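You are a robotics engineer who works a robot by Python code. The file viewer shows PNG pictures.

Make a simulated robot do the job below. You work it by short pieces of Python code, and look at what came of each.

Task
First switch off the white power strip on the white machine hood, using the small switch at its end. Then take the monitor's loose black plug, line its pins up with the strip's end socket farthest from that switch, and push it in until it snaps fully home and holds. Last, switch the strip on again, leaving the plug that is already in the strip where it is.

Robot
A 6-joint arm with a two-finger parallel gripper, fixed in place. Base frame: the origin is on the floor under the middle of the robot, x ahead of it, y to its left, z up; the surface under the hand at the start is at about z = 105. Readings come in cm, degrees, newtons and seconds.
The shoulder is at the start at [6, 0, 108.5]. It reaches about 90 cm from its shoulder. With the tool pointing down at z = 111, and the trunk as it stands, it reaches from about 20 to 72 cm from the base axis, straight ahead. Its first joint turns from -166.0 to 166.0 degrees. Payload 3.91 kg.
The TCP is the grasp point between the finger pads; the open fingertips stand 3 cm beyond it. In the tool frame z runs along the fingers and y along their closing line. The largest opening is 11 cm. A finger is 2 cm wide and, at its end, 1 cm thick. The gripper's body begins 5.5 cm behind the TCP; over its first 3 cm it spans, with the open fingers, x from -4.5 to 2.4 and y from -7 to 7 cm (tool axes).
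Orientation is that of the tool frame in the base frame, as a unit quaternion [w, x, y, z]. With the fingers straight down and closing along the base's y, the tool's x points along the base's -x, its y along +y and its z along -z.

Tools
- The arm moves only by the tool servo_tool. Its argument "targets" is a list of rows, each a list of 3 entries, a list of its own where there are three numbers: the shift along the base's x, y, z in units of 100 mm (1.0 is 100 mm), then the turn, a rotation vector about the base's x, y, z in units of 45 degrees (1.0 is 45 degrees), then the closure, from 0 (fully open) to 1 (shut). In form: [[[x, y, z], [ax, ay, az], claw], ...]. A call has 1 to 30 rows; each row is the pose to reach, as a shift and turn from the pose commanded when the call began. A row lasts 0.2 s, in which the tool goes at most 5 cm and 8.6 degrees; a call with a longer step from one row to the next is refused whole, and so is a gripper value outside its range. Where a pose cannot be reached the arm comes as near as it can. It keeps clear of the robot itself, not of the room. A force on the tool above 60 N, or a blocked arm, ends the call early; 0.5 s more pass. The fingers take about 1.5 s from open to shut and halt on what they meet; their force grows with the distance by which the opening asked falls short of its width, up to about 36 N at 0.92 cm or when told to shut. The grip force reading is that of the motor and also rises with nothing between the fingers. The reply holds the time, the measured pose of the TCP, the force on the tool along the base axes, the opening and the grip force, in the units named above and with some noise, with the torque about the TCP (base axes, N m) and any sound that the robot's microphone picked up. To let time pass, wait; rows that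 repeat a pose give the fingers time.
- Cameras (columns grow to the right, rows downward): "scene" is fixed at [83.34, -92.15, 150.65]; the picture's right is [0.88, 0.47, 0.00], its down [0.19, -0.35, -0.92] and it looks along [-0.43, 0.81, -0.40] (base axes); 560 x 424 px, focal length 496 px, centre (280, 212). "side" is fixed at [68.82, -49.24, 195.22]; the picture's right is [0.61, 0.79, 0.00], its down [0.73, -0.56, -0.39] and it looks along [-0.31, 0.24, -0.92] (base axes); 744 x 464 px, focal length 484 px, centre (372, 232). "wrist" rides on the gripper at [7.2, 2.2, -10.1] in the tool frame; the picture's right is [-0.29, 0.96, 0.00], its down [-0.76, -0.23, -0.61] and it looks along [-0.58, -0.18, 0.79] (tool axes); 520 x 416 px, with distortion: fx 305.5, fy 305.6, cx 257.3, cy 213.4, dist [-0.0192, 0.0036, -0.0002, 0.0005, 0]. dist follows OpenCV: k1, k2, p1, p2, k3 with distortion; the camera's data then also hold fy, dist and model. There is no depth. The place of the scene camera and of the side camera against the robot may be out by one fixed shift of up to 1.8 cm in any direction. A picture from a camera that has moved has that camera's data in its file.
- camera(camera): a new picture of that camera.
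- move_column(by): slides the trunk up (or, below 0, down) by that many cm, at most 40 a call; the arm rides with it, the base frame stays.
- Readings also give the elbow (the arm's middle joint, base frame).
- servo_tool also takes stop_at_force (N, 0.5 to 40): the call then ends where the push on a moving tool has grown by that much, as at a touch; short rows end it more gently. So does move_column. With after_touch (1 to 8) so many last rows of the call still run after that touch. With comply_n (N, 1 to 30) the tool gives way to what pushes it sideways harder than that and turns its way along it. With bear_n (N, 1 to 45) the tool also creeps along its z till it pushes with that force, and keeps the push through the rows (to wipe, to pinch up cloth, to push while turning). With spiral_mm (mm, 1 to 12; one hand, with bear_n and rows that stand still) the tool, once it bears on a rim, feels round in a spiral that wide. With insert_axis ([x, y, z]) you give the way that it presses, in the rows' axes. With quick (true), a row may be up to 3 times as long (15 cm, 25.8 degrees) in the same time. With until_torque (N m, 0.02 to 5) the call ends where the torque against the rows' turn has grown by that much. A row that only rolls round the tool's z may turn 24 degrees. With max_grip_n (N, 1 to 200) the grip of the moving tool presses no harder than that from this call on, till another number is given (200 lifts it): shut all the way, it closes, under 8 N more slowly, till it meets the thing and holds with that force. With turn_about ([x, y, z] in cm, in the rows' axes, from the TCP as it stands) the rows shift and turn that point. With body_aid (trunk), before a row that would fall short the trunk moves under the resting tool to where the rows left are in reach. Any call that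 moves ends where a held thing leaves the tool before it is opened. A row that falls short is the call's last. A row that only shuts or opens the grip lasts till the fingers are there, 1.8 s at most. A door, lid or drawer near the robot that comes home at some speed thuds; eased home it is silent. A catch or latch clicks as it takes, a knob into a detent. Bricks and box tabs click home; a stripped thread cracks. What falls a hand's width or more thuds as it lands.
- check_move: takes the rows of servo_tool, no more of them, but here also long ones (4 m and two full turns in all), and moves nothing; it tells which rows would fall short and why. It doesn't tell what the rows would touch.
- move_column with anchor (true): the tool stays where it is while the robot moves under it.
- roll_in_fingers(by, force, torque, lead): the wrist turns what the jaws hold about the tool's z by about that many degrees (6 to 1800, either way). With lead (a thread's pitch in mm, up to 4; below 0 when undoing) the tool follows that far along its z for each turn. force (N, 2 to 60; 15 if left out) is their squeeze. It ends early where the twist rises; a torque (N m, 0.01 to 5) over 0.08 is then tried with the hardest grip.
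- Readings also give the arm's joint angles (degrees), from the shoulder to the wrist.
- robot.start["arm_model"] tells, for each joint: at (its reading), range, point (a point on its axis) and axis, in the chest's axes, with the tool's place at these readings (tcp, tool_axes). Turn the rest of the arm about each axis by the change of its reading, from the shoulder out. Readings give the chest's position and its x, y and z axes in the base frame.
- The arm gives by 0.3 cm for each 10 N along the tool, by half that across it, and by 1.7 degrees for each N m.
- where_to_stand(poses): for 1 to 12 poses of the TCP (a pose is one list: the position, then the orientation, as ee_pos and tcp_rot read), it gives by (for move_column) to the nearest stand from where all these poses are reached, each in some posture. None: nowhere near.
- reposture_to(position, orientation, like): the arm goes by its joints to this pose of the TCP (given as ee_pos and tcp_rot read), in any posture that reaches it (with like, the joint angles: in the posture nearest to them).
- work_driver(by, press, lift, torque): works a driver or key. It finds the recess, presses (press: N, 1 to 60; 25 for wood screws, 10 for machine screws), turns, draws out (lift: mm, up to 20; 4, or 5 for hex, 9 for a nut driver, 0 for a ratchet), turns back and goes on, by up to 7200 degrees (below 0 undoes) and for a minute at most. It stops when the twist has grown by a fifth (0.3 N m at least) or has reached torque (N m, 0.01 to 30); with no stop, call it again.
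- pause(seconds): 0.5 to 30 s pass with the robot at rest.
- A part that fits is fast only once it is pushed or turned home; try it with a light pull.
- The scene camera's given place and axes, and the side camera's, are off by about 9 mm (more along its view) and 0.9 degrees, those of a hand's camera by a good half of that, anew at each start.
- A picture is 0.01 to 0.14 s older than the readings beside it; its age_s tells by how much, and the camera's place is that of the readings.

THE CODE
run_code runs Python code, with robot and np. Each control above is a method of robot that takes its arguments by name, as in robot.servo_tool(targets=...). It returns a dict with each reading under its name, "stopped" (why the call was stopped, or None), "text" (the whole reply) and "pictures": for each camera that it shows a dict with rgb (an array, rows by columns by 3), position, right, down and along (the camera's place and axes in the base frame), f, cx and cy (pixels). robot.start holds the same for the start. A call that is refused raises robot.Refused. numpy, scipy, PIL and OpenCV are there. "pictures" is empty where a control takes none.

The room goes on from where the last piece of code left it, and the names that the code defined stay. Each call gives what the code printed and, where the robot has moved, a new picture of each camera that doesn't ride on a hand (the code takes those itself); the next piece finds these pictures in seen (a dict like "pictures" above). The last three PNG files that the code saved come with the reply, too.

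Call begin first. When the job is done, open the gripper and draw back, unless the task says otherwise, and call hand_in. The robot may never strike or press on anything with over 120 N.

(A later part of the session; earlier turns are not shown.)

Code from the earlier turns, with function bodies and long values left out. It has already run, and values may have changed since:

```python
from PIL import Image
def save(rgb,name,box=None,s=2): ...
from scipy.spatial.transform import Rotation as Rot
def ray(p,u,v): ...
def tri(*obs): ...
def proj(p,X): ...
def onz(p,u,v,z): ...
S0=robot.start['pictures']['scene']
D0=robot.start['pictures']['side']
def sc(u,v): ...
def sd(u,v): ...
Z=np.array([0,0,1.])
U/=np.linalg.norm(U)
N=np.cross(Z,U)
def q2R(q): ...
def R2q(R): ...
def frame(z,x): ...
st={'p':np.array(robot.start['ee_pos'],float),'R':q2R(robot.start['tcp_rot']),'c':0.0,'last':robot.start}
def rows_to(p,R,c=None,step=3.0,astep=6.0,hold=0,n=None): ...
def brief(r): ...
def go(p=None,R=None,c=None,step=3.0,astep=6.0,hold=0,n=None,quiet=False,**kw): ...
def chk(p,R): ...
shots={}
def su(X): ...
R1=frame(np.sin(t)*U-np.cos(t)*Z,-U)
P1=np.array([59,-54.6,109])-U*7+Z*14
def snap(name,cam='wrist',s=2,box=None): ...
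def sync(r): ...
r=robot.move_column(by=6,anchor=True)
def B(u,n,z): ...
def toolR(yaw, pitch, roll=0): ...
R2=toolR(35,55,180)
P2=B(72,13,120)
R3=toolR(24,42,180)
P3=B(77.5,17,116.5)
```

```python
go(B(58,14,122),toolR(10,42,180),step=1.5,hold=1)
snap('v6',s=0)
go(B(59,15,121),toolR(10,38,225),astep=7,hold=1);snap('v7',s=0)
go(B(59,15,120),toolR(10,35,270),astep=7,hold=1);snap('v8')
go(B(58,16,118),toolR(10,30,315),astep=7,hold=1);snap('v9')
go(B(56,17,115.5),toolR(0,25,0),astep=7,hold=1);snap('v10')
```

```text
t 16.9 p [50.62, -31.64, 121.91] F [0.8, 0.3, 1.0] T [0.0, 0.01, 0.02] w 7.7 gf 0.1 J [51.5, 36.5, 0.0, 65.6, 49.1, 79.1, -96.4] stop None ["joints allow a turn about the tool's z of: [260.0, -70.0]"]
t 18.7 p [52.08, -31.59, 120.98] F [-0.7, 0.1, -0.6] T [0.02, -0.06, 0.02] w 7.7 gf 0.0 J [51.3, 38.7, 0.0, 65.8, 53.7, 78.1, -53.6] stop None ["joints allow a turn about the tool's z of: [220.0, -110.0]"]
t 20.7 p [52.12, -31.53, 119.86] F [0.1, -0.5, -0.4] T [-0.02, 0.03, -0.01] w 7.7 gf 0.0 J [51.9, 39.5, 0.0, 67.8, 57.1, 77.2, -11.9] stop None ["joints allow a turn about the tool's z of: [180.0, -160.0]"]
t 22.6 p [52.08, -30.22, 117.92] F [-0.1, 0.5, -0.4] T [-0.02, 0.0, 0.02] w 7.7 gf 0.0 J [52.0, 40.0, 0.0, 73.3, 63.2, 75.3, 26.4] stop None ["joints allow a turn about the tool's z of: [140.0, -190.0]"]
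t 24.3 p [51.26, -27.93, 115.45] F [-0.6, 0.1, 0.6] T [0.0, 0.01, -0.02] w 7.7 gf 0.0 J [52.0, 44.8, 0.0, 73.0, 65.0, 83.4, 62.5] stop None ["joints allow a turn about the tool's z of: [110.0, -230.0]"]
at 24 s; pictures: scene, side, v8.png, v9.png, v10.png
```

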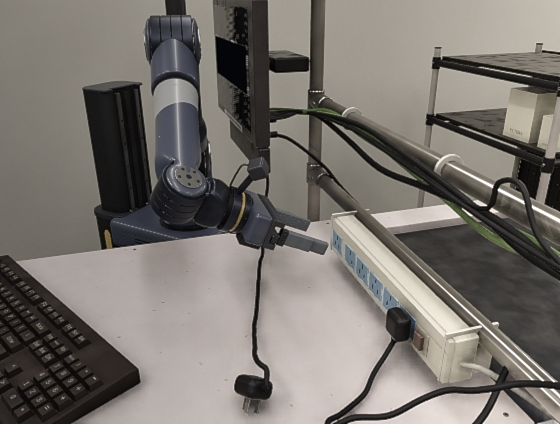

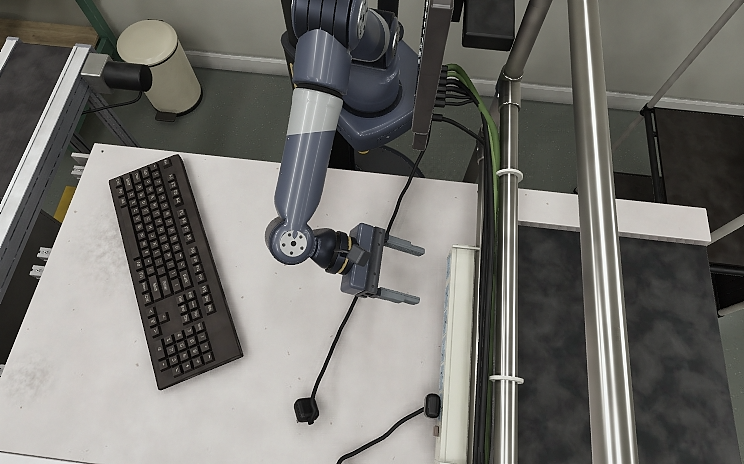

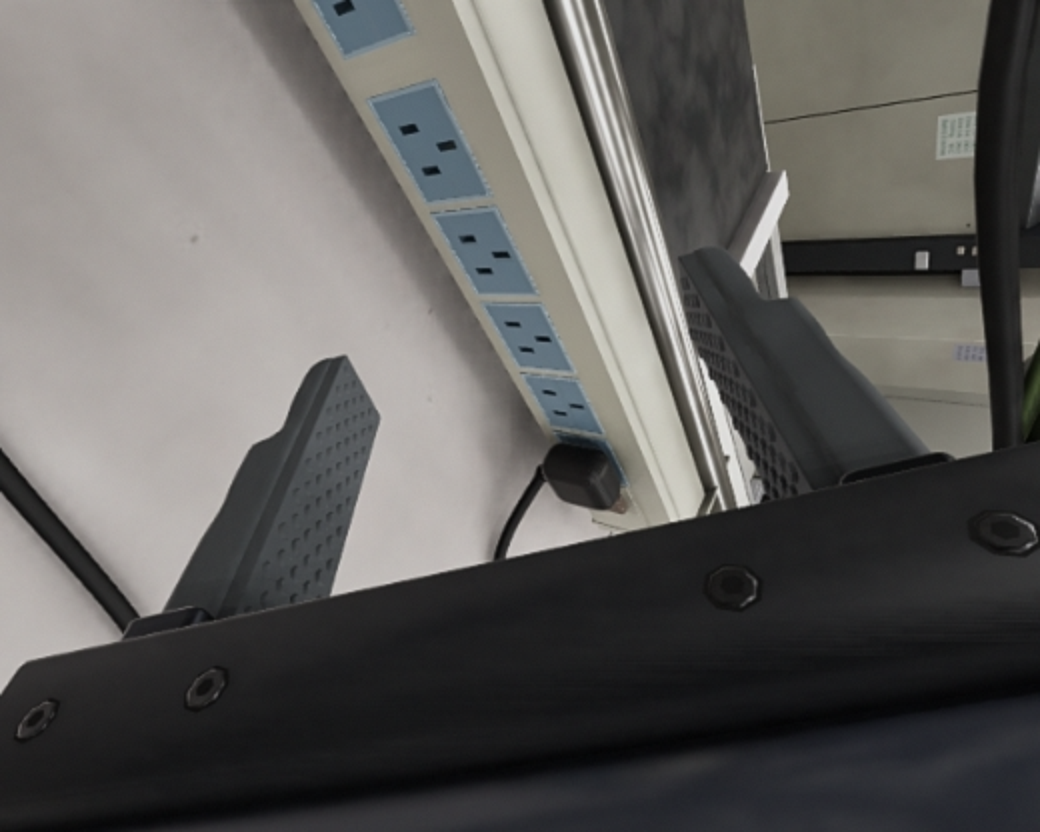

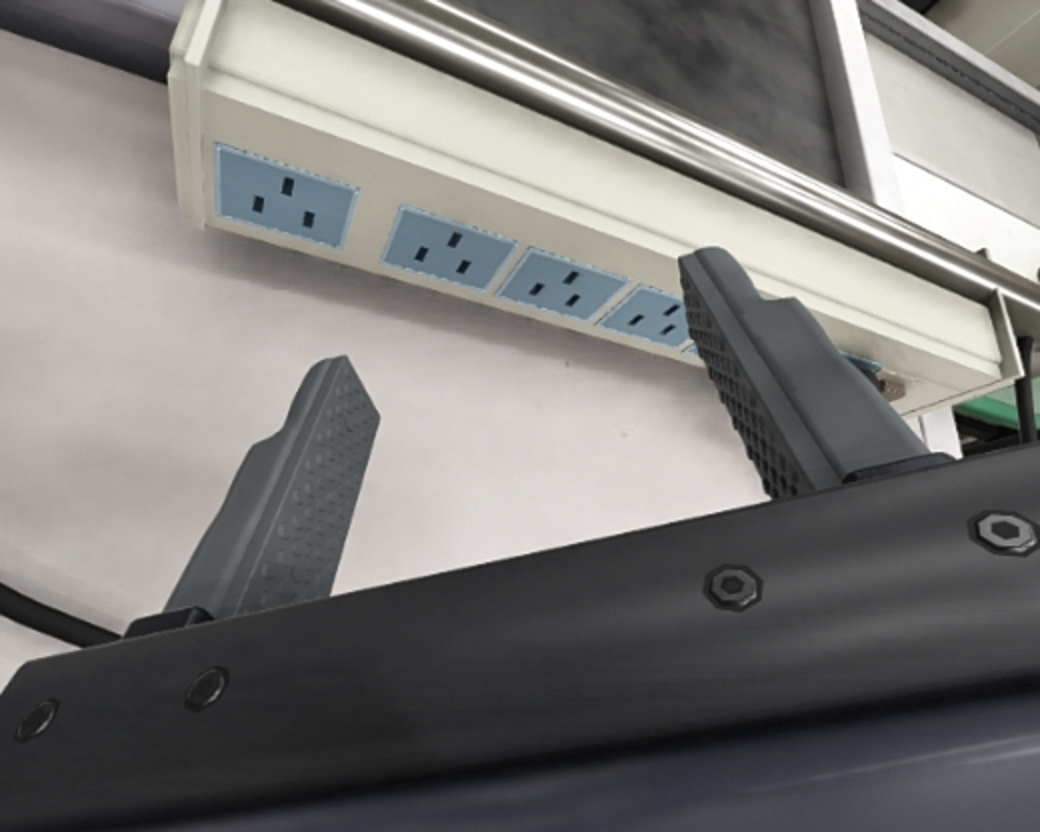

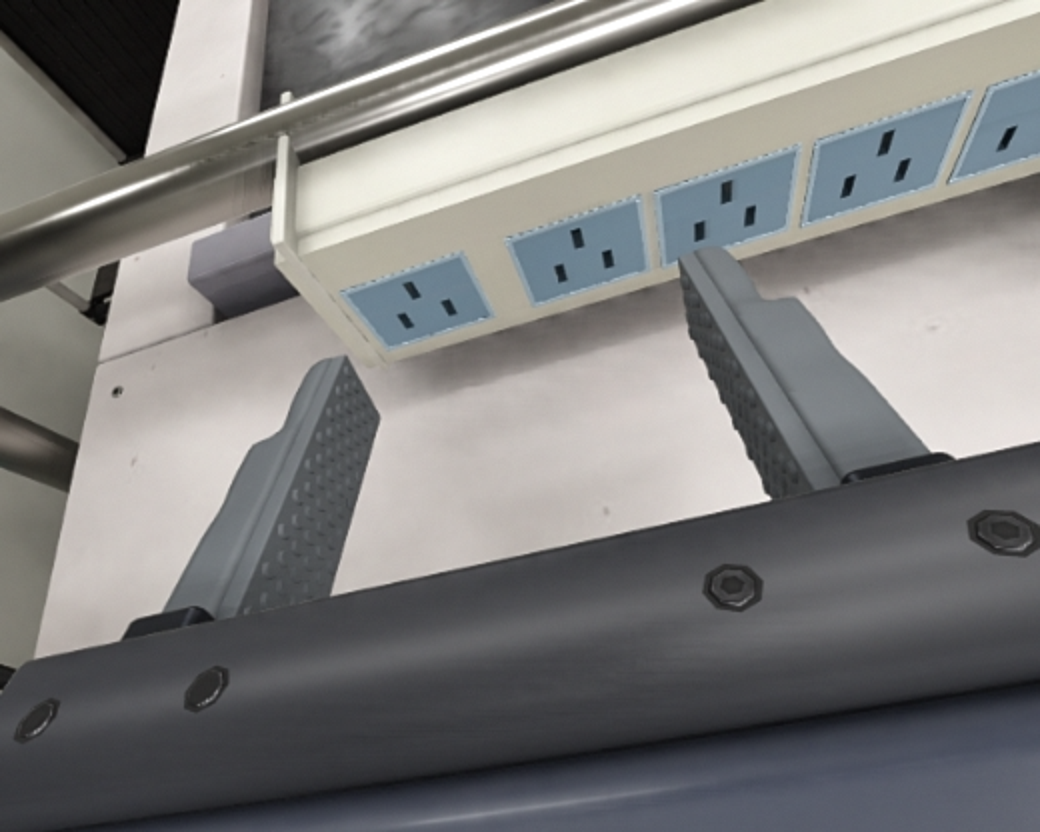

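```python
from scipy.optimize import least_squares
from scipy import ndimage as ndi
# picks in 2x coordinates: socket k, (E,L,R)
lab={'v5':{0:[(555,212),(569,172),(523,187)],1:[(403,260),(418,222),(377,234)],2:[(289,296),(304,258),(266,270)],3:[(183,329),(199,293),(164,305)],4:[(87,360),(102,326),(70,336)]},
'v4':{1:[(802,115),(820,65),(763,89)],2:[(650,177),(664,130),(616,151)],3:[(520,229),(533,186),(491,204)],4:[(407,275),(419,235),(384,251)]},
'v3':{4:[(819,160),(838,99),(775,131)]},
'v2':{4:[(719,229),(728,187),(692,213)],3:[(842,148),(853,99),(807,133)]},
'v8':{1:[(446,146),(408,129),(431,170)],2:[(500,254),(467,239),(484,271)],3:[(543,339),(512,324),(526,349)]},
'v9':{0:[(288,186),(258,204),(308,219)],1:[(454,240),(421,254),(463,266)],2:[(571,277),(536,289),(572,300)]},
'v10':{0:[(412,290),(405,320),(449,307)],1:[(577,238),(560,273),(608,259)],2:[(727,192),(700,231),(750,216)],3:[(885,142),(848,186),(902,169)]}}
def refine(p,u,v,rad=8):
    g=p['rgb'].astype(float)[:,:,2]
    u0,v0=int(round(u)),int(round(v))
    sub=g[max(0,v0-rad):v0+rad+1,max(0,u0-rad):u0+rad+1];oy,ox=max(0,v0-rad),max(0,u0-rad)
    bg=np.median(sub);lo=sub.min()
    m=sub<(bg+lo)/2
    l,nl=ndi.label(m)
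    cs=np.array(ndi.center_of_mass(m,l,range(1,nl+1)))
    i=np.argmin(np.hypot(cs[:,0]+oy-v,cs[:,1]+ox-u))+1
    mm=ndi.binary_dilation(l==i,iterations=1)
    wgt=np.clip((bg-sub)/(bg-lo)/0.8,0,1)*mm
    cy,cx=ndi.center_of_mass(wgt)
    return cx+ox,cy+oy
obs=[]
for nme,d in lab.items():
    for k,l in d.items():
        for j,(u,v) in enumerate(l):
            uu,vv=refine(shots[nme],u/2-.25,v/2-.25)
            obs.append((nme,k*3+j,uu,vv))
# nominal mount in tool frame
for nme in ['v1','v5','v10']:
    p=shots[nme];print(p['tR'].T@(p['position']-p['tp']),np.round(p['tR'].T@p['right'],4).tolist(),np.round(p['tR'].T@p['along'],4).tolist())
def corr(p,x):
    q=dict(p);C=np.column_stack([p['right'],p['down'],p['along']])
    C2=C@Rot.from_rotvec(x[3:6],degrees=True).as_matrix()
    q['position']=np.array(p['position'])+C@x[:3];q['right'],q['down'],q['along']=C2.T
    return q
X0=np.array([tri(*[(shots[n],u,v) for n,i,u,v in obs if i==k])[0] for k in range(15)])
def res(x):
    X=x[6:].reshape(-1,3);cs={n:corr(shots[n],x[:6]) for n in set(o[0] for o in obs)}
    return np.concatenate([proj(cs[n],X[i])-[u,v] for n,i,u,v in obs]+[x[:3]/1.0,x[3:6]/1.0])
x0=np.r_[np.zeros(6),X0.ravel()]
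print('rms0',np.sqrt(np.mean(res(x0)**2)))
sol=least_squares(res,x0);print('rms',np.sqrt(np.mean(sol.fun**2)),sol.x[:6])
cov=np.linalg.inv(sol.jac.T@sol.jac);print(np.sqrt(np.diag(cov))[:9])
XS=sol.x[6:].reshape(-1,3);CAL=sol.x[:6]
for X in XS: print(su(X))
rr=sol.fun[:-6].reshape(-1,2)
for n in lab: print(n,rr[[o[0]==n for o in obs]].mean(0),rr[[o[0]==n for o in obs]].std(0))
```

```text
[  7.13   2.1  -10.22] [-0.2867, 0.958, 0.0004] [-0.5808, -0.1742, 0.7953]
[  7.08   2.06 -10.2 ] [-0.29, 0.957, 0.0006] [-0.5801, -0.1762, 0.7953]
[  7.02   2.32 -10.06] [-0.2897, 0.9571, 0.0008] [-0.5806, -0.1765, 0.7949]
rms0 2.4671047250313123
rms 0.49829289799194737 [-0.13  0.02  0.63  0.3   0.07  1.02]
[0.09 0.1  0.07 0.28 0.2  0.11 0.11 0.13 0.15]
[ 52.55  24.74 111.64]
[ 51.74  24.72 110.39]
[ 53.3   24.76 110.33]
[ 57.98  24.93 111.42]
[ 57.17  24.9  110.16]
[ 58.75  24.92 110.12]
[ 62.54  24.97 111.32]
[ 61.72  24.95 110.06]
[ 63.3   24.97 110.03]
[ 67.15  25.08 111.19]
[ 66.33  25.08 109.91]
[ 67.92  25.1  109.88]
[ 71.76  25.13 111.11]
[ 70.94  25.13 109.83]
[ 72.54  25.16 109.8 ]
v5 [ 0.32 -0.34] [0.26 0.25]
v4 [0.05 0.77] [0.12 0.12]
v3 [ 0.03 -0.09] [0.01 0.04]
v2 [-0.05 -0.41] [0.12 0.1 ]
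v8 [-1.1   0.48] [0.16 0.28]
v9 [-0.13 -0.31] [0.15 0.23]
v10 [ 0.38 -0.26] [0.14 0.2 ]
at 24 s; pictures: none, as the robot has not moved
```

```python
def cam(n): return corr(shots[n],CAL)
go(B(68,16,118),toolR(15,22,0),step=1.5)
Pv=B(78.5,17.5,115.5);Rv=toolR(24,18,0)
chk(Pv,Rv)
go(Pv,Rv,step=1.5,hold=2)
snap('v11')
uv=proj(cam('v11'),B(80.8,25,111));print(uv)
save(shots['v11']['rgb'],'z1.png',(int(uv[0])-60,int(uv[1])-50,int(uv[0])+60,int(uv[1])+50),8)
save(shots['v3']['rgb'],'z2.png',(230,70,350,170),8)
```

```text
t 26.7 p [59.16, -37.25, 117.98] F [-0.3, 0.1, 0.0] T [0.02, 0.0, -0.01] w 7.7 gf 0.0 J [51.9, 54.3, 0.0, 52.1, 70.6, 76.0, 78.0] stop None ["joints allow a turn about the tool's z of: [90.0, -250.0]"]
every row is in reach
t 29.4 p [67.59, -43.78, 115.45] F [0.3, -0.2, 0.5] T [0.03, 0.0, -0.04] w 7.7 gf 0.1 J [49.5, 70.8, 0.0, 26.7, 73.2, 68.6, 89.4] stop None ['mean force: [0.15, -0.19, 0.04]', "joints allow a turn about the tool's z of: [80.0, -260.0]"]
[254.05 155.23]
at 29 s; pictures: scene, side, v11.png, z1.png, z2.png
```

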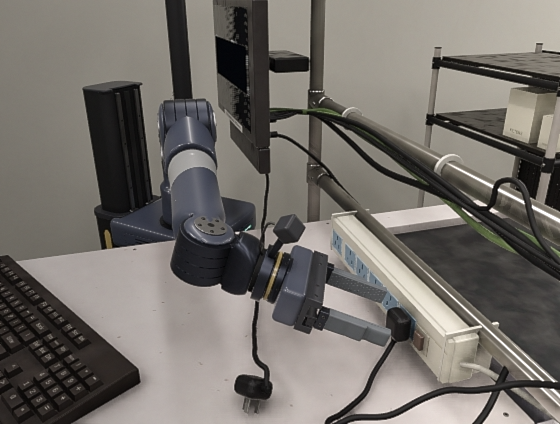

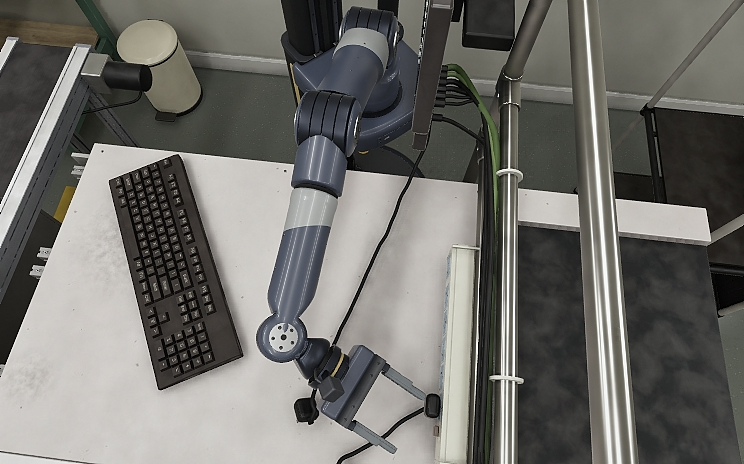

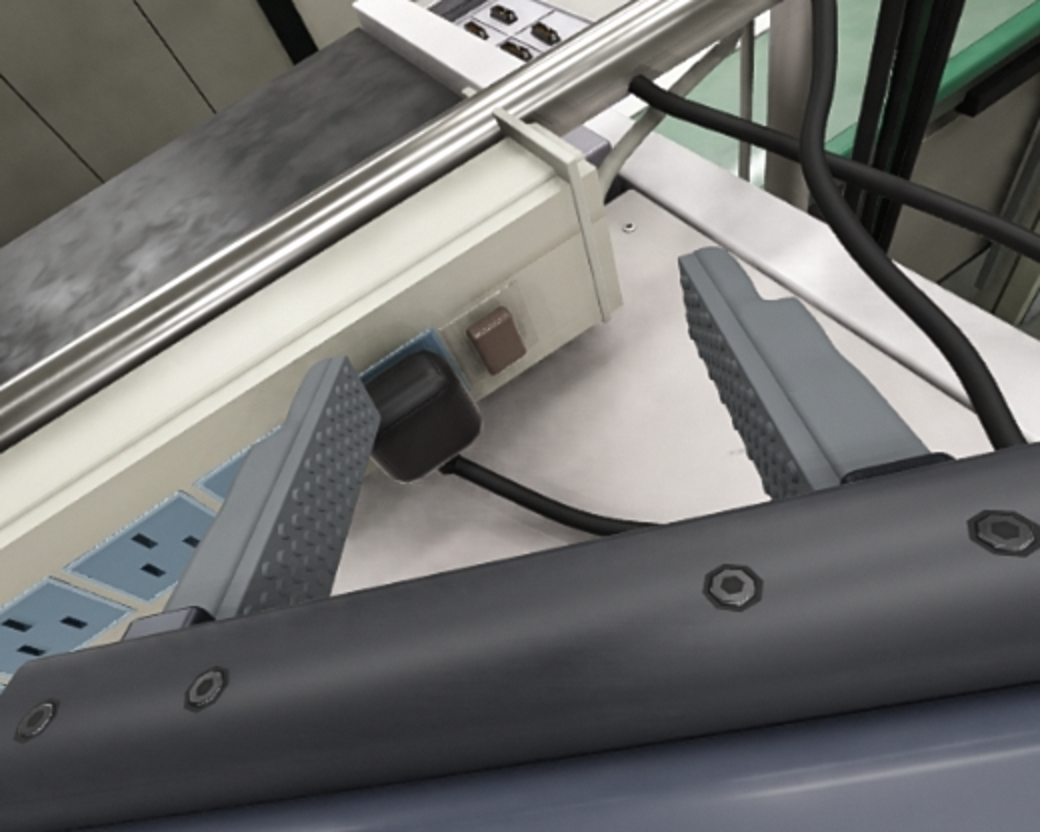

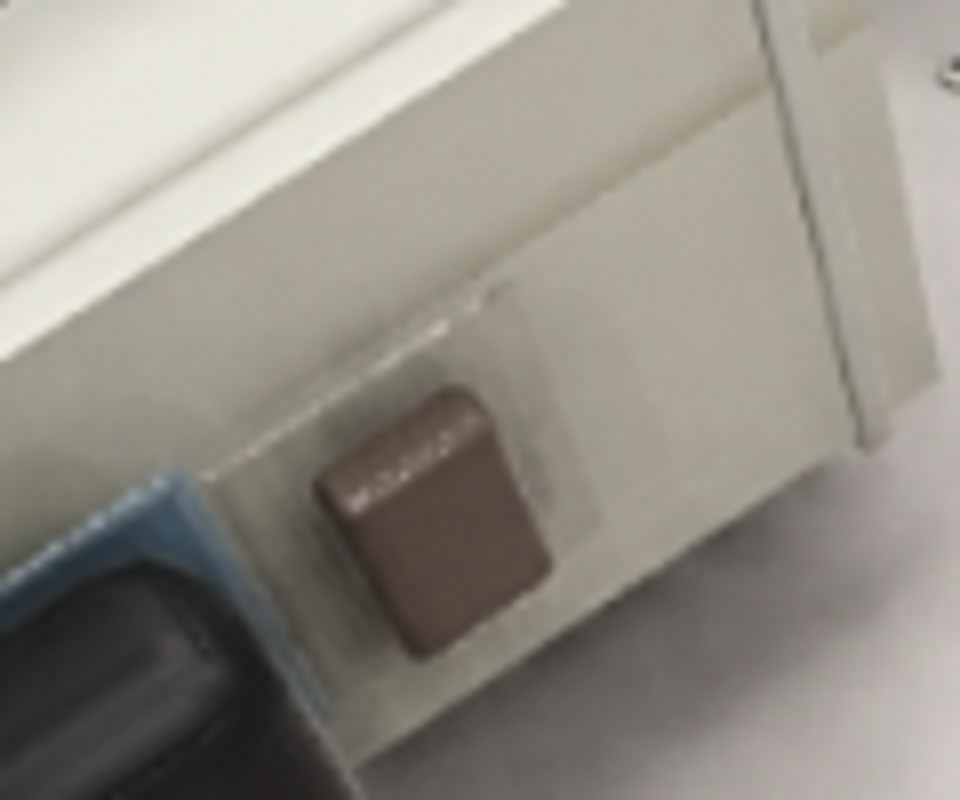

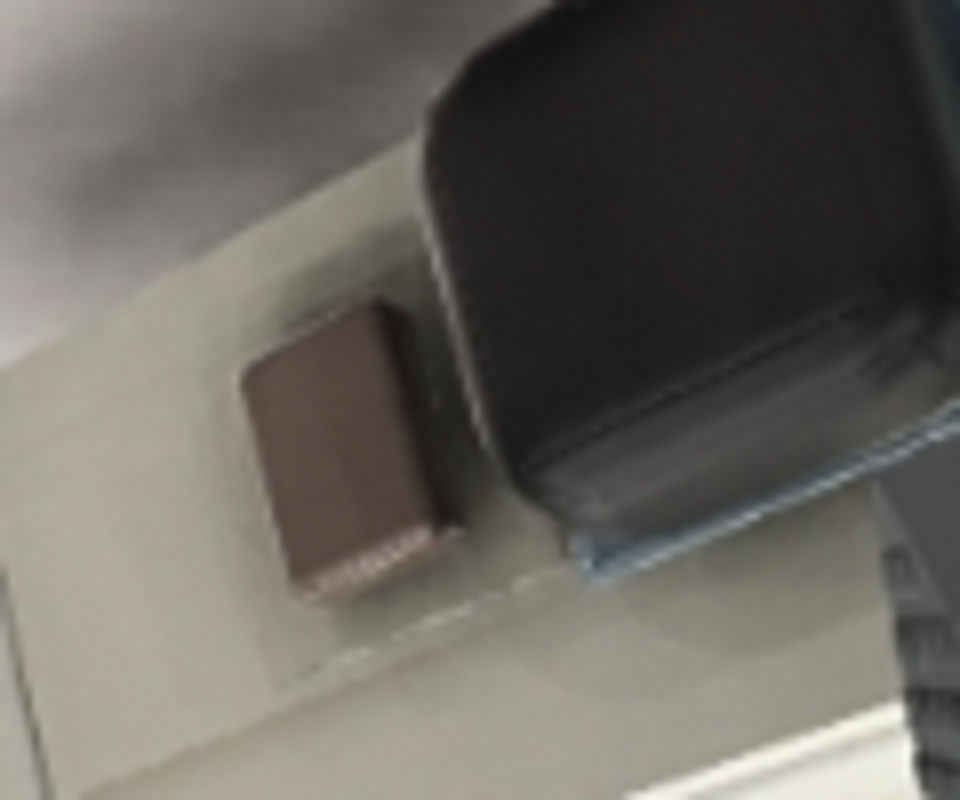

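```python
def cp(n,o,s,u,v): return (cam(n),o[0]+(u+.5)/s-.5,o[1]+(v+.5)/s-.5)
a=[(352,513),(490,425),(553,572),(420,662)];b=[(437,528),(297,590),(242,372),(375,298)]
SW=[]
for (u,v),(u2,v2) in zip(a,b):
    X,e=tri(cp('v11',(194,105),8,u,v),cp('v3',(230,70),8,u2,v2));print(su(X),e);SW.append(X)
print('centre',su(np.mean(SW,0)))
def onn(p,u,v,n):
    o,d=ray(p,u,v);return o+d*(n-o@N)/(d@N)
print('slots v11',[su(onn(*cp('v11',(0,0),2,u,v),25.13)) for u,v in [(144,540),(153,570)]])
print('blue top corner', tri(cp('v11',(194,105),8,175,468),cp('v3',(230,70),8,590,580))[0]@np.column_stack([U,N,Z]))
# fingertip check
def toolcam(n):
    p=cam(n);q=dict(p);Rt=p['tR'];q['position']=Rt.T@(p['position']-p['tp'])
    for k in('right','down','along'):q[k]=Rt.T@p[k]
    return q
tc=toolcam('v11')
for X in [(1,3.85,3),(-1,3.85,3),(1,-3.85,3),(-1,-3.85,3)]: print(X,proj(tc,X)*2+.5)
for (u,v),y in [((345,355),-3.85),((381,416),-3.85),((679,258),3.85),((684,315),3.85)]:
    o,d=ray(tc,u/2-.25,v/2-.25);print(o+d*(y-o[1])/d[1])
print('plug in',tri(cp('v11',(0,0),2,432,428),cp('v3',(0,0),2,627,182))[0]@np.column_stack([U,N,Z]))
```

```text
[ 79.37  24.67 111.13] [0. 0.]
[ 80.71  24.6  111.14] [0.03 0.03]
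[ 80.73  24.68 109.14] [0.05 0.05]
[ 79.32  24.67 109.14] [0.06 0.06]
centre [ 80.03  24.66 110.14]
slots v11 [array([ 67.23,  25.13, 111.42]), array([ 66.38,  25.13, 110.1 ])]
blue top corner [ 78.44  25.39 111.86]
(1, 3.85, 3) [681.66 253.04]
(-1, 3.85, 3) [694.18 331.72]
(1, -3.85, 3) [356.85 349.9 ]
(-1, -3.85, 3) [392.17 414.73]
[ 1.29 -3.85  2.29]
[-0.57 -3.85  2.38]
[0.69 3.85 3.46]
[-1.14  3.85  4.12]
plug in [ 76.51  23.85 109.67]
at 29 s; pictures: none, as the robot has not moved
```

```python
go(B(78.5,16.5,116.5),toolR(22,30,0),step=1.5)
go(c=1.0,n=1,hold=1,max_grip_n=15)
RS=toolR(22,30,0)
tipc=np.array([0.9,-0.7,3.0])
def Psw(dn,u=80.25,z=110.35): return B(u,24.66+dn,z)-RS@tipc
print(su(Psw(0)));chk(Psw(1.0),RS)
go(Psw(-2.0),RS,step=0.8,hold=2)
snap('v12')
```

```text
t 30.6 p [66.73, -44.52, 116.33] F [0.1, 0.5, 0.0] T [0.01, 0.04, -0.02] w 7.7 gf 0.1 J [49.1, 72.4, 0.0, 15.3, 57.9, 74.9, 101.9] stop None ["joints allow a turn about the tool's z of: [70.0, -270.0]"]
t 34.8 p [66.7, -44.56, 116.32] F [0.9, -0.7, -1.3] T [-0.02, -0.04, -0.01] w 0.0 gf 19.5 J [49.1, 72.5, 0.0, 15.1, 57.9, 75.1, 102.2] stop None ['mean force: [0.03, 0.09, -0.04]', "joints allow a turn about the tool's z of: [70.0, -270.0]"]
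[ 79.76  21.57 111.07]
every row is in reach
t 36.9 p [69.82, -43.24, 110.79] F [-0.2, 0.2, 0.2] T [0.02, -0.01, 0.04] w 0.0 gf 19.6 J [46.5, 78.6, 0.0, 12.1, 58.3, 71.3, 100.9] stop None ['mean force: [-0.23, -0.03, -0.42]', "joints allow a turn about the tool's z of: [70.0, -270.0]"]
at 37 s; pictures: scene, side, v12.png
```

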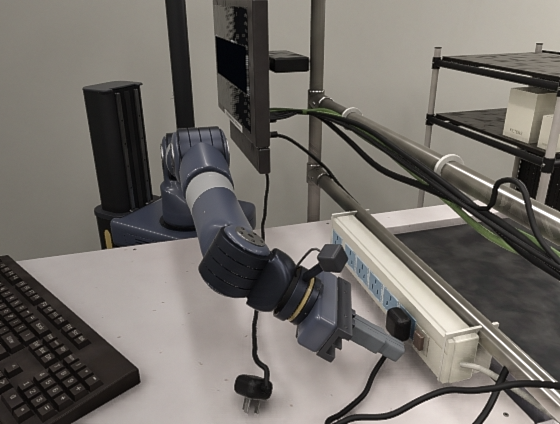

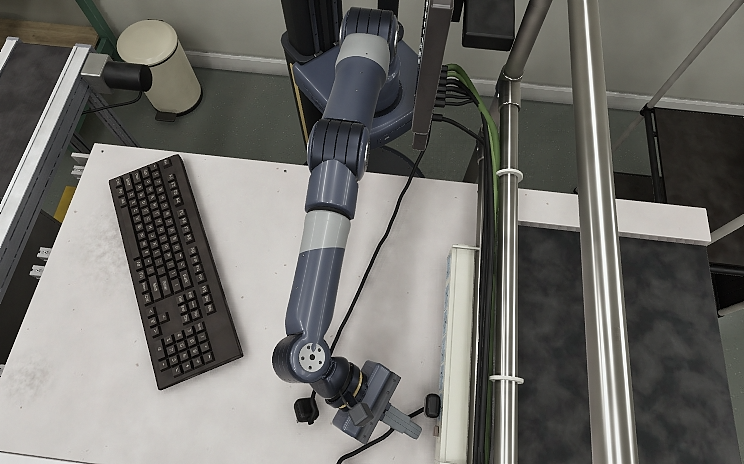

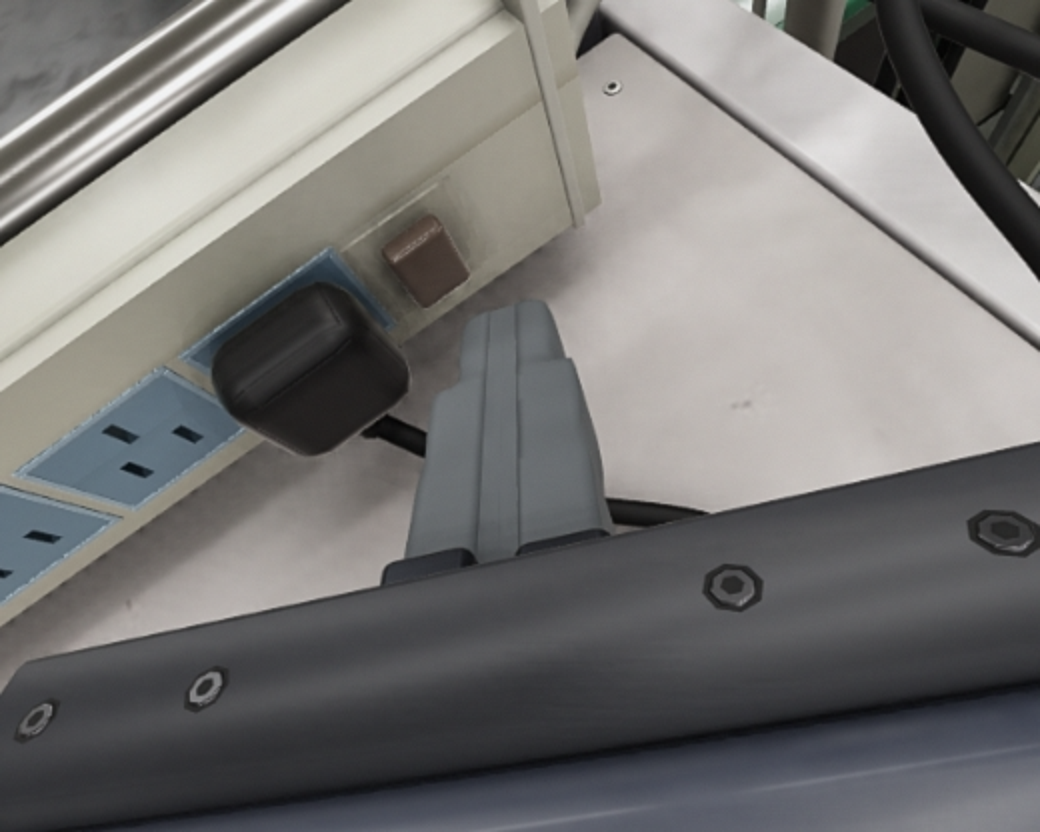

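```python
c=cam('v12')
print(su(onn(*cp('v12',(0,0),2,432,265),24.66)))
print([ (proj(c,X)*2+.5) for X in SW])
tc=toolcam('v12')
for X in [(0.9,0,3),(0.9,-.7,3),(0.9,.7,3)]: print(X,proj(tc,X)*2+.5)
for (u,v) in [(500,307),(468,320),(543,302),(436,395),(572,360)]:
    o,d=ray(tc,u/2-.25,v/2-.25);Xt=o+d*(1-o[0])/d[0];print(Xt, su(c['tp']+c['tR']@Xt))
X,e=tri(cp('v12',(0,0),2,432,265),cp('v3',(230,70),8,338,447),cp('v11',(194,105),8,454,543));print(su(X),e)
X,e=tri(cp('v12',(0,0),2,325,402),cp('v3',(0,0),2,627,182),cp('v11',(0,0),2,432,428));print(su(X),e)
save(seen['side']['rgb'],'z1.png',(370,370,470,464),8)
save(seen['scene']['rgb'],'z2.png',(350,290,470,390),8)
```

```text
[ 80.2   24.66 110.25]
[array([386.96, 263.11]), array([436.09, 230.63]), array([464.58, 278.07]), array([420.39, 309.98])]
(0.9, 0, 3) [505.75 313.39]
(0.9, -0.7, 3) [476.68 321.92]
(0.9, 0.7, 3) [535.34 304.71]
[ 1.   -0.11  3.2 ] [ 80.9   22.65 110.04]
[ 1.   -0.88  3.02] [ 80.13  22.8  110.14]
[1.   0.9  2.81] [ 81.7   21.95 110.23]
[ 1.   -1.38  0.18] [ 78.74  20.72 111.57]
[1.   1.32 0.1 ] [ 81.21  19.62 111.59]
[ 80.13  24.85 110.03] [0.08 0.02 0.1 ]
[ 76.38  23.48 109.92] [0.15 0.06 0.2 ]
at 37 s; pictures: z1.png, z2.png
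```

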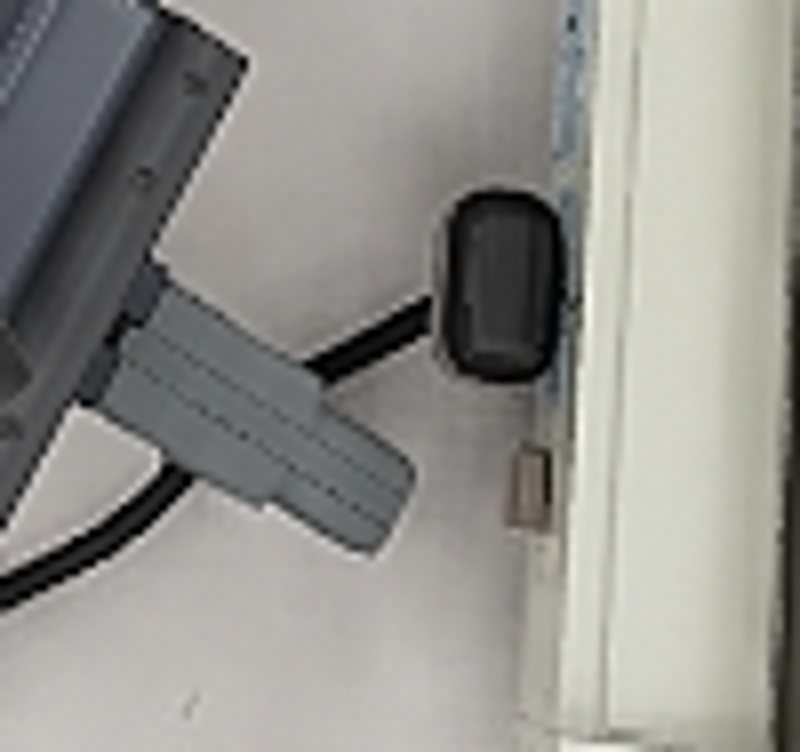

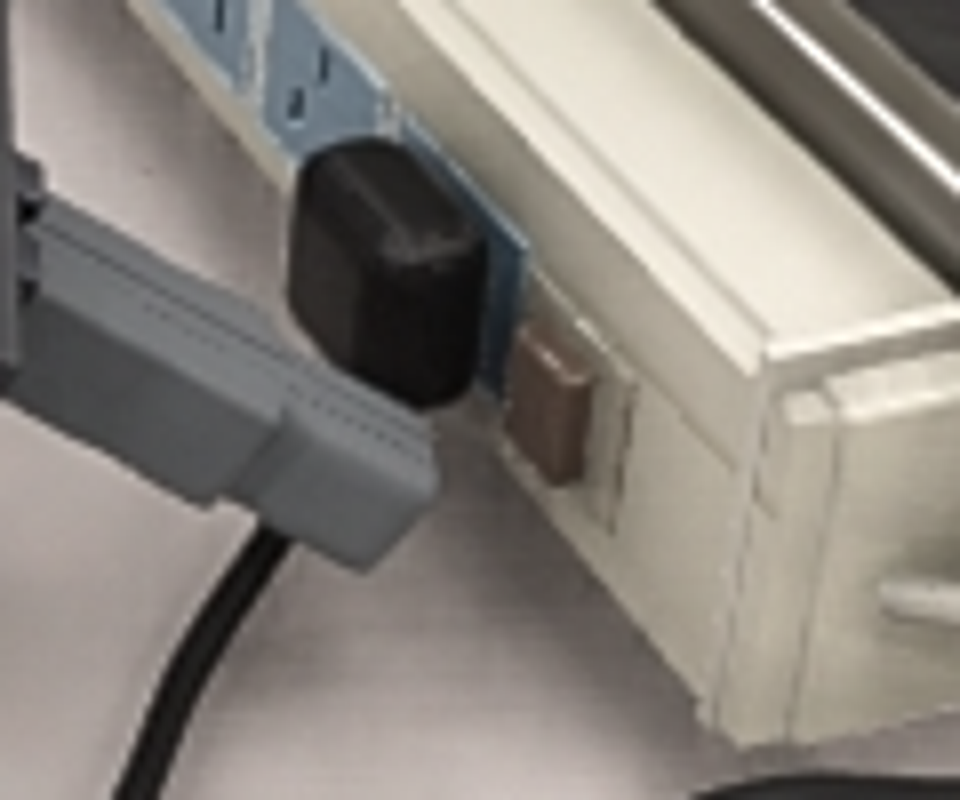

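```python
def mf(r):
    m=r.get('mean force',r['wrist_force']);return su(m)
def snd(r): return [l for l in r['text'].split('\n') if not l.startswith(('clock','ee_pos','tcp_rot','wrist_force','torque','grip_','joint angles','elbow','trunk','chest','joints allow','mean force'))]
go(Psw(-0.6,u=80.3),RS,step=0.4,hold=2,stop_at_force=5)
for dn in np.arange(-0.45,1.0,0.12):
    r=go(Psw(dn,u=80.3),RS,n=1,hold=3,quiet=True)
    f=mf(r);print(round(dn,2),su(r['ee_pos']),f,r['stopped'],snd(r))
    if f[1]<-9 or snd(r): break
snap('v13')
```

```text
t 38.3 p [70.79, -42.27, 110.95] F [-0.4, 0.5, 0.4] T [-0.03, 0.02, 0.01] w 0.0 gf 19.0 J [45.3, 78.7, 0.0, 11.7, 58.0, 70.4, 101.7] stop None ['mean force: [0.1, -0.38, -0.08]', "joints allow a turn about the tool's z of: [70.0, -270.0]"]
-0.45 [ 79.83  21.09 110.91] [-0.03 -0.23  0.12] None []
-0.33 [ 79.75  21.18 111.  ] [-0.18 -0.14  0.03] None []
-0.21 [ 79.66  21.26 110.98] [-0.08 -0.08 -0.05] None []
-0.09 [ 79.94  21.42 111.  ] [ 0.03 -1.48 -1.54] None []
0.03 [ 79.69  21.56 111.04] [ 0.43 -2.92 -0.63] None []
0.15 [ 79.68  21.62 111.05] [ 0.27 -3.17 -2.43] None ['heard: click']
at 44 s; pictures: scene, side, v13.png
```

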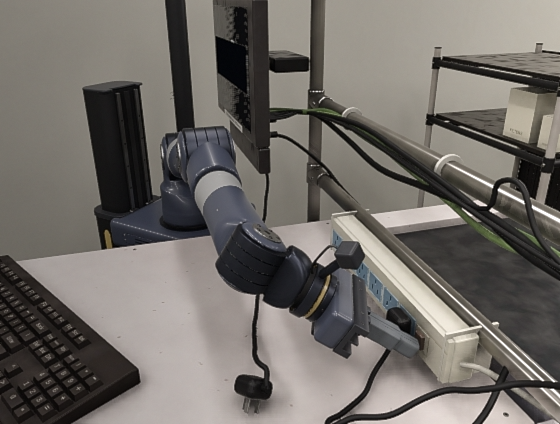

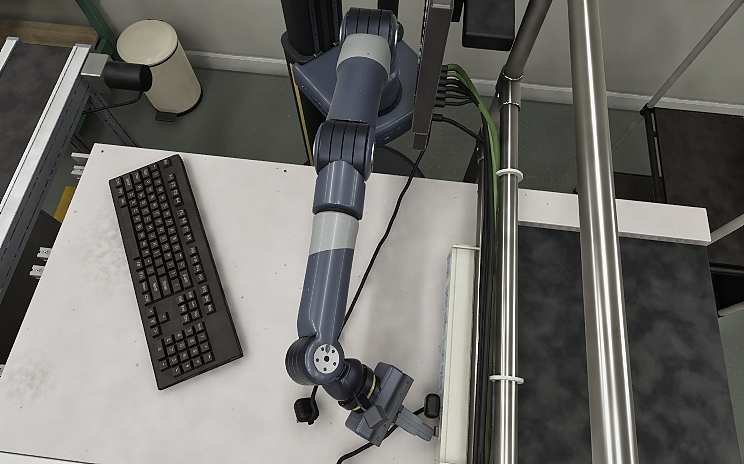

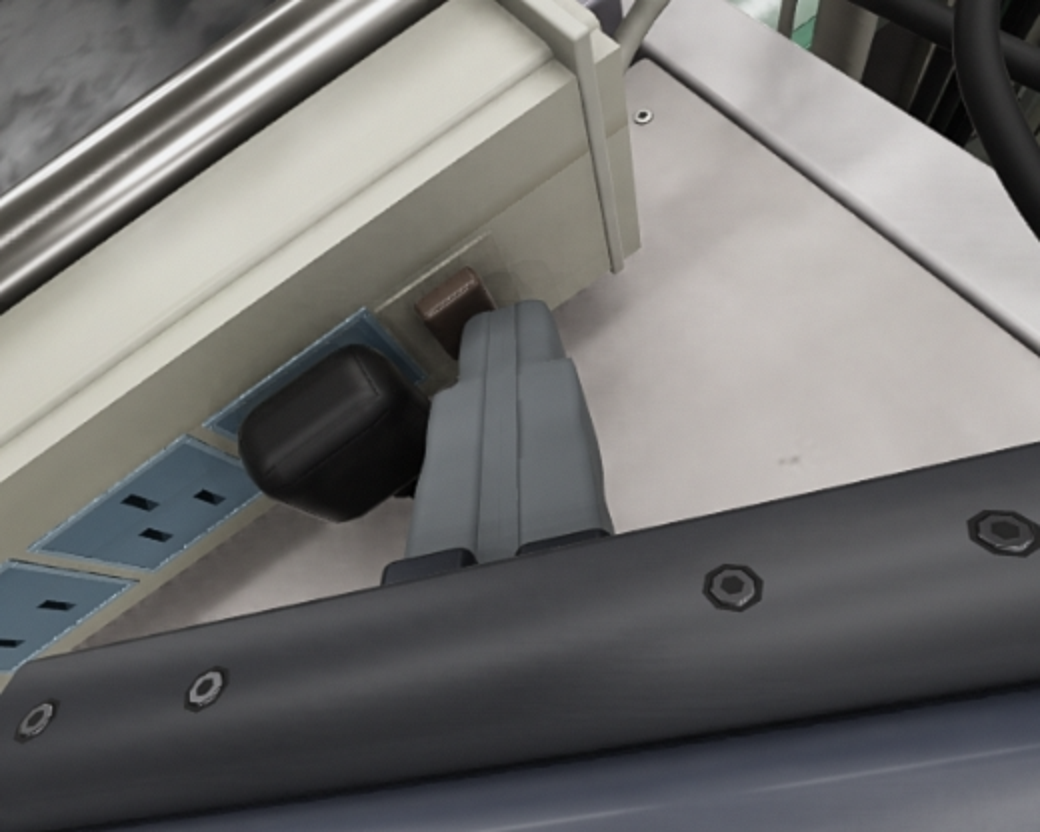

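```python
go(Psw(-2.0),RS,step=0.6,hold=2)
snap('v14')
a=Image.fromarray(shots['v12']['rgb']).crop((170,85,260,175)).resize((630,630),Image.BICUBIC)
b=Image.fromarray(shots['v14']['rgb']).crop((170,85,260,175)).resize((630,630),Image.BICUBIC)
im=Image.new('RGB',(1260,630));im.paste(a,(0,0));im.paste(b,(630,0));im.save('z1.png')
print(shots['v12']['rgb'][128:138,212:222].mean((0,1)),shots['v14']['rgb'][128:138,212:222].mean((0,1)))
```

```text
t 45.0 p [69.69, -43.29, 111.18] F [-0.2, -0.2, -1.4] T [0.0, 0.0, -0.01] w 0.0 gf 18.9 J [46.5, 79.0, 0.0, 11.1, 58.1, 71.6, 101.5] stop None ['mean force: [-0.23, 0.0, 0.15]', "joints allow a turn about the tool's z of: [70.0, -270.0]"]
[66.45 55.67 49.62] [59.38 49.37 43.52]
at 45 s; pictures: scene, side, v14.png, z1.png
```

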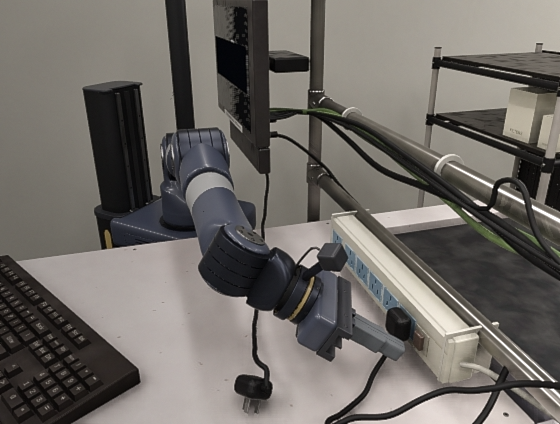

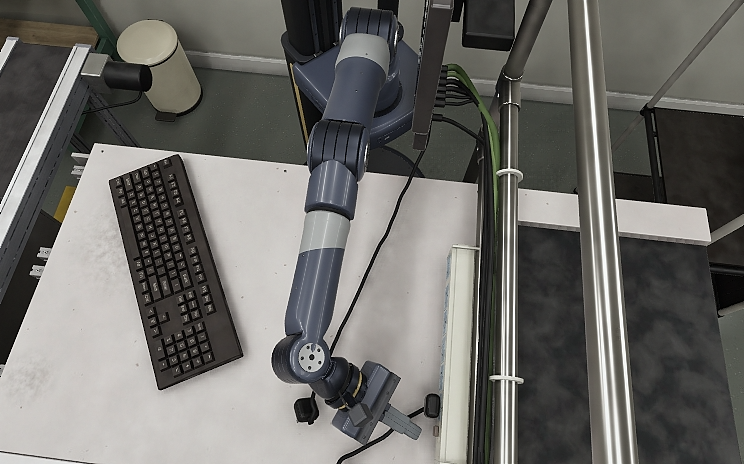

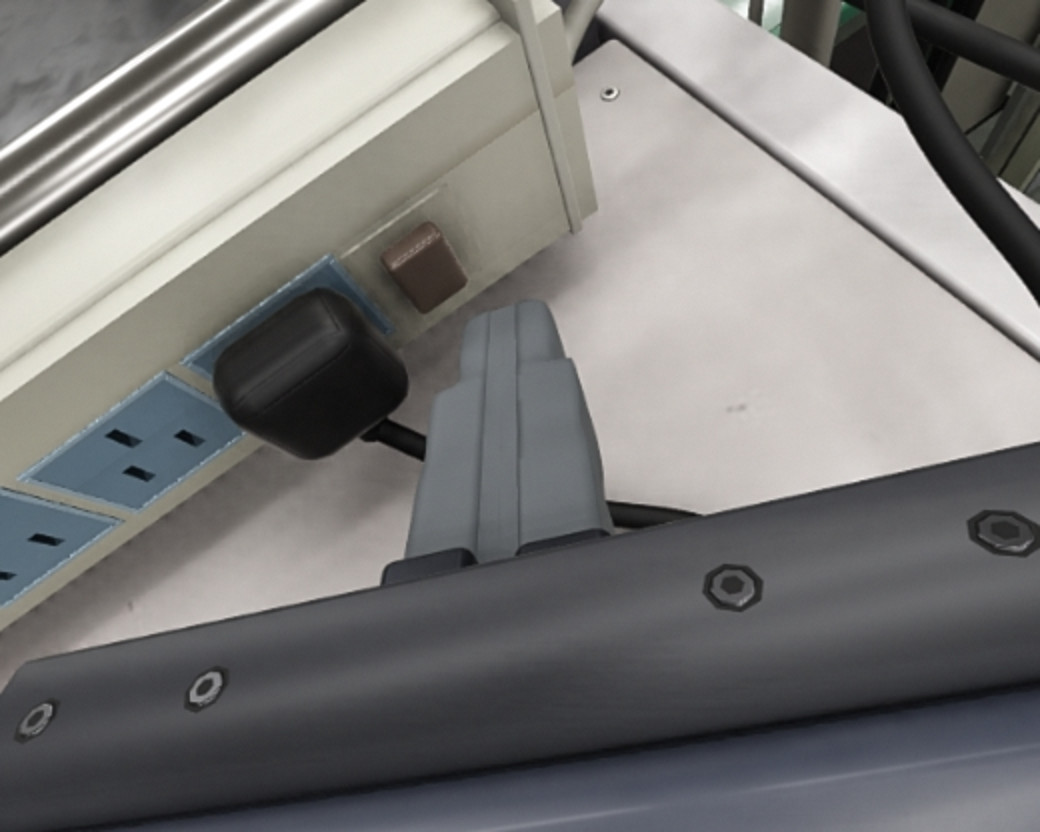

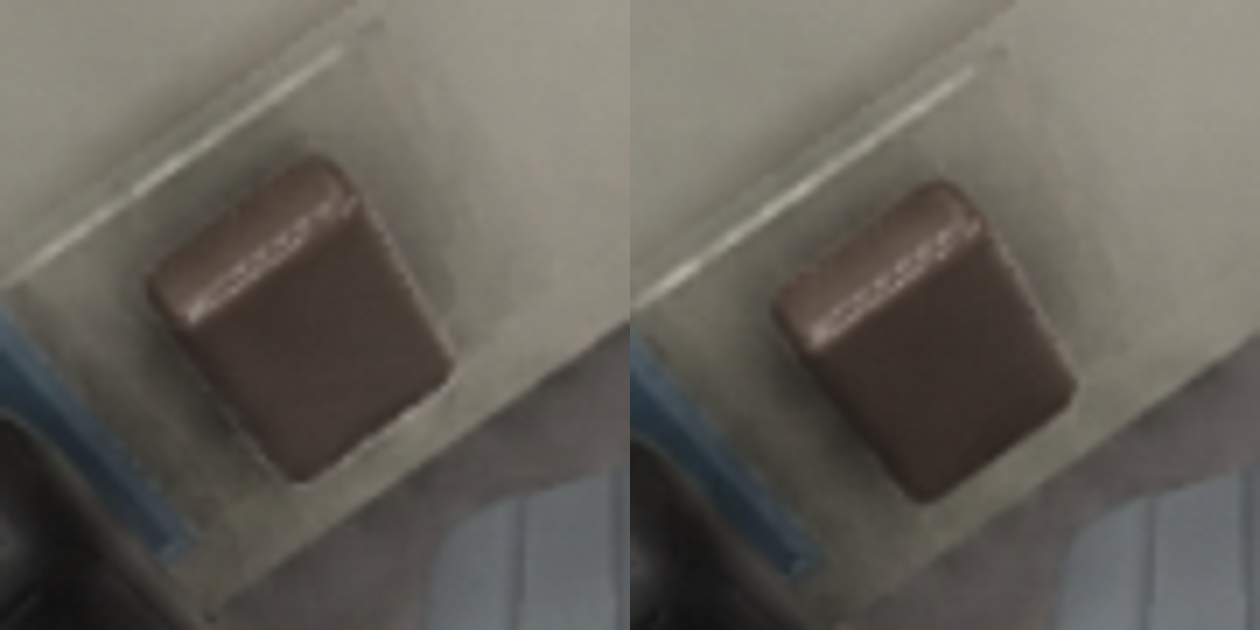

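```python
go(B(77,15,118),toolR(25,35,0),step=1.5)
go(B(72,8,121),toolR(50,45,0),c=0.3,step=1.5,hold=1)
snap('v15')
s1=robot.camera(camera='scene')['pictures']['scene'];d1=robot.camera(camera='side')['pictures']['side']
im=Image.new('RGB',(1280,1200))
im.paste(Image.fromarray(S0['rgb']).crop((390,300,470,380)).resize((640,640),Image.BICUBIC),(0,0))
im.paste(Image.fromarray(s1['rgb']).crop((390,300,470,380)).resize((640,640),Image.BICUBIC),(640,0))
im.paste(Image.fromarray(D0['rgb']).crop((415,405,463,447)).resize((640,560),Image.BICUBIC),(0,640))
im.paste(Image.fromarray(d1['rgb']).crop((415,405,463,447)).resize((640,560),Image.BICUBIC),(640,640))
im.save('z1.png')
df=np.abs(S0['rgb'].astype(float)/S0['rgb'][300:,:100].mean()-s1['rgb'].astype(float)/s1['rgb'][300:,:100].mean())
save(np.clip(df*200,0,255),'z2.png',None,2)
```

```text
t 46.7 p [64.54, -44.41, 118.02] F [0.6, 0.2, 0.4] T [-0.01, -0.05, 0.0] w 0.0 gf 19.1 J [49.5, 65.7, 0.0, 23.2, 52.8, 73.5, 103.3] stop None ["joints allow a turn about the tool's z of: [60.0, -270.0]"]
t 48.6 p [56.11, -45.81, 120.91] F [0.5, 0.9, -0.8] T [0.01, 0.01, 0.02] w 7.69 gf 0.1 J [51.1, 45.2, 0.0, 51.2, 37.5, 55.0, 120.8] stop None ["joints allow a turn about the tool's z of: [50.0, -290.0]"]
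at 49 s; pictures: scene, side, v15.png, z1.png, z2.png
```

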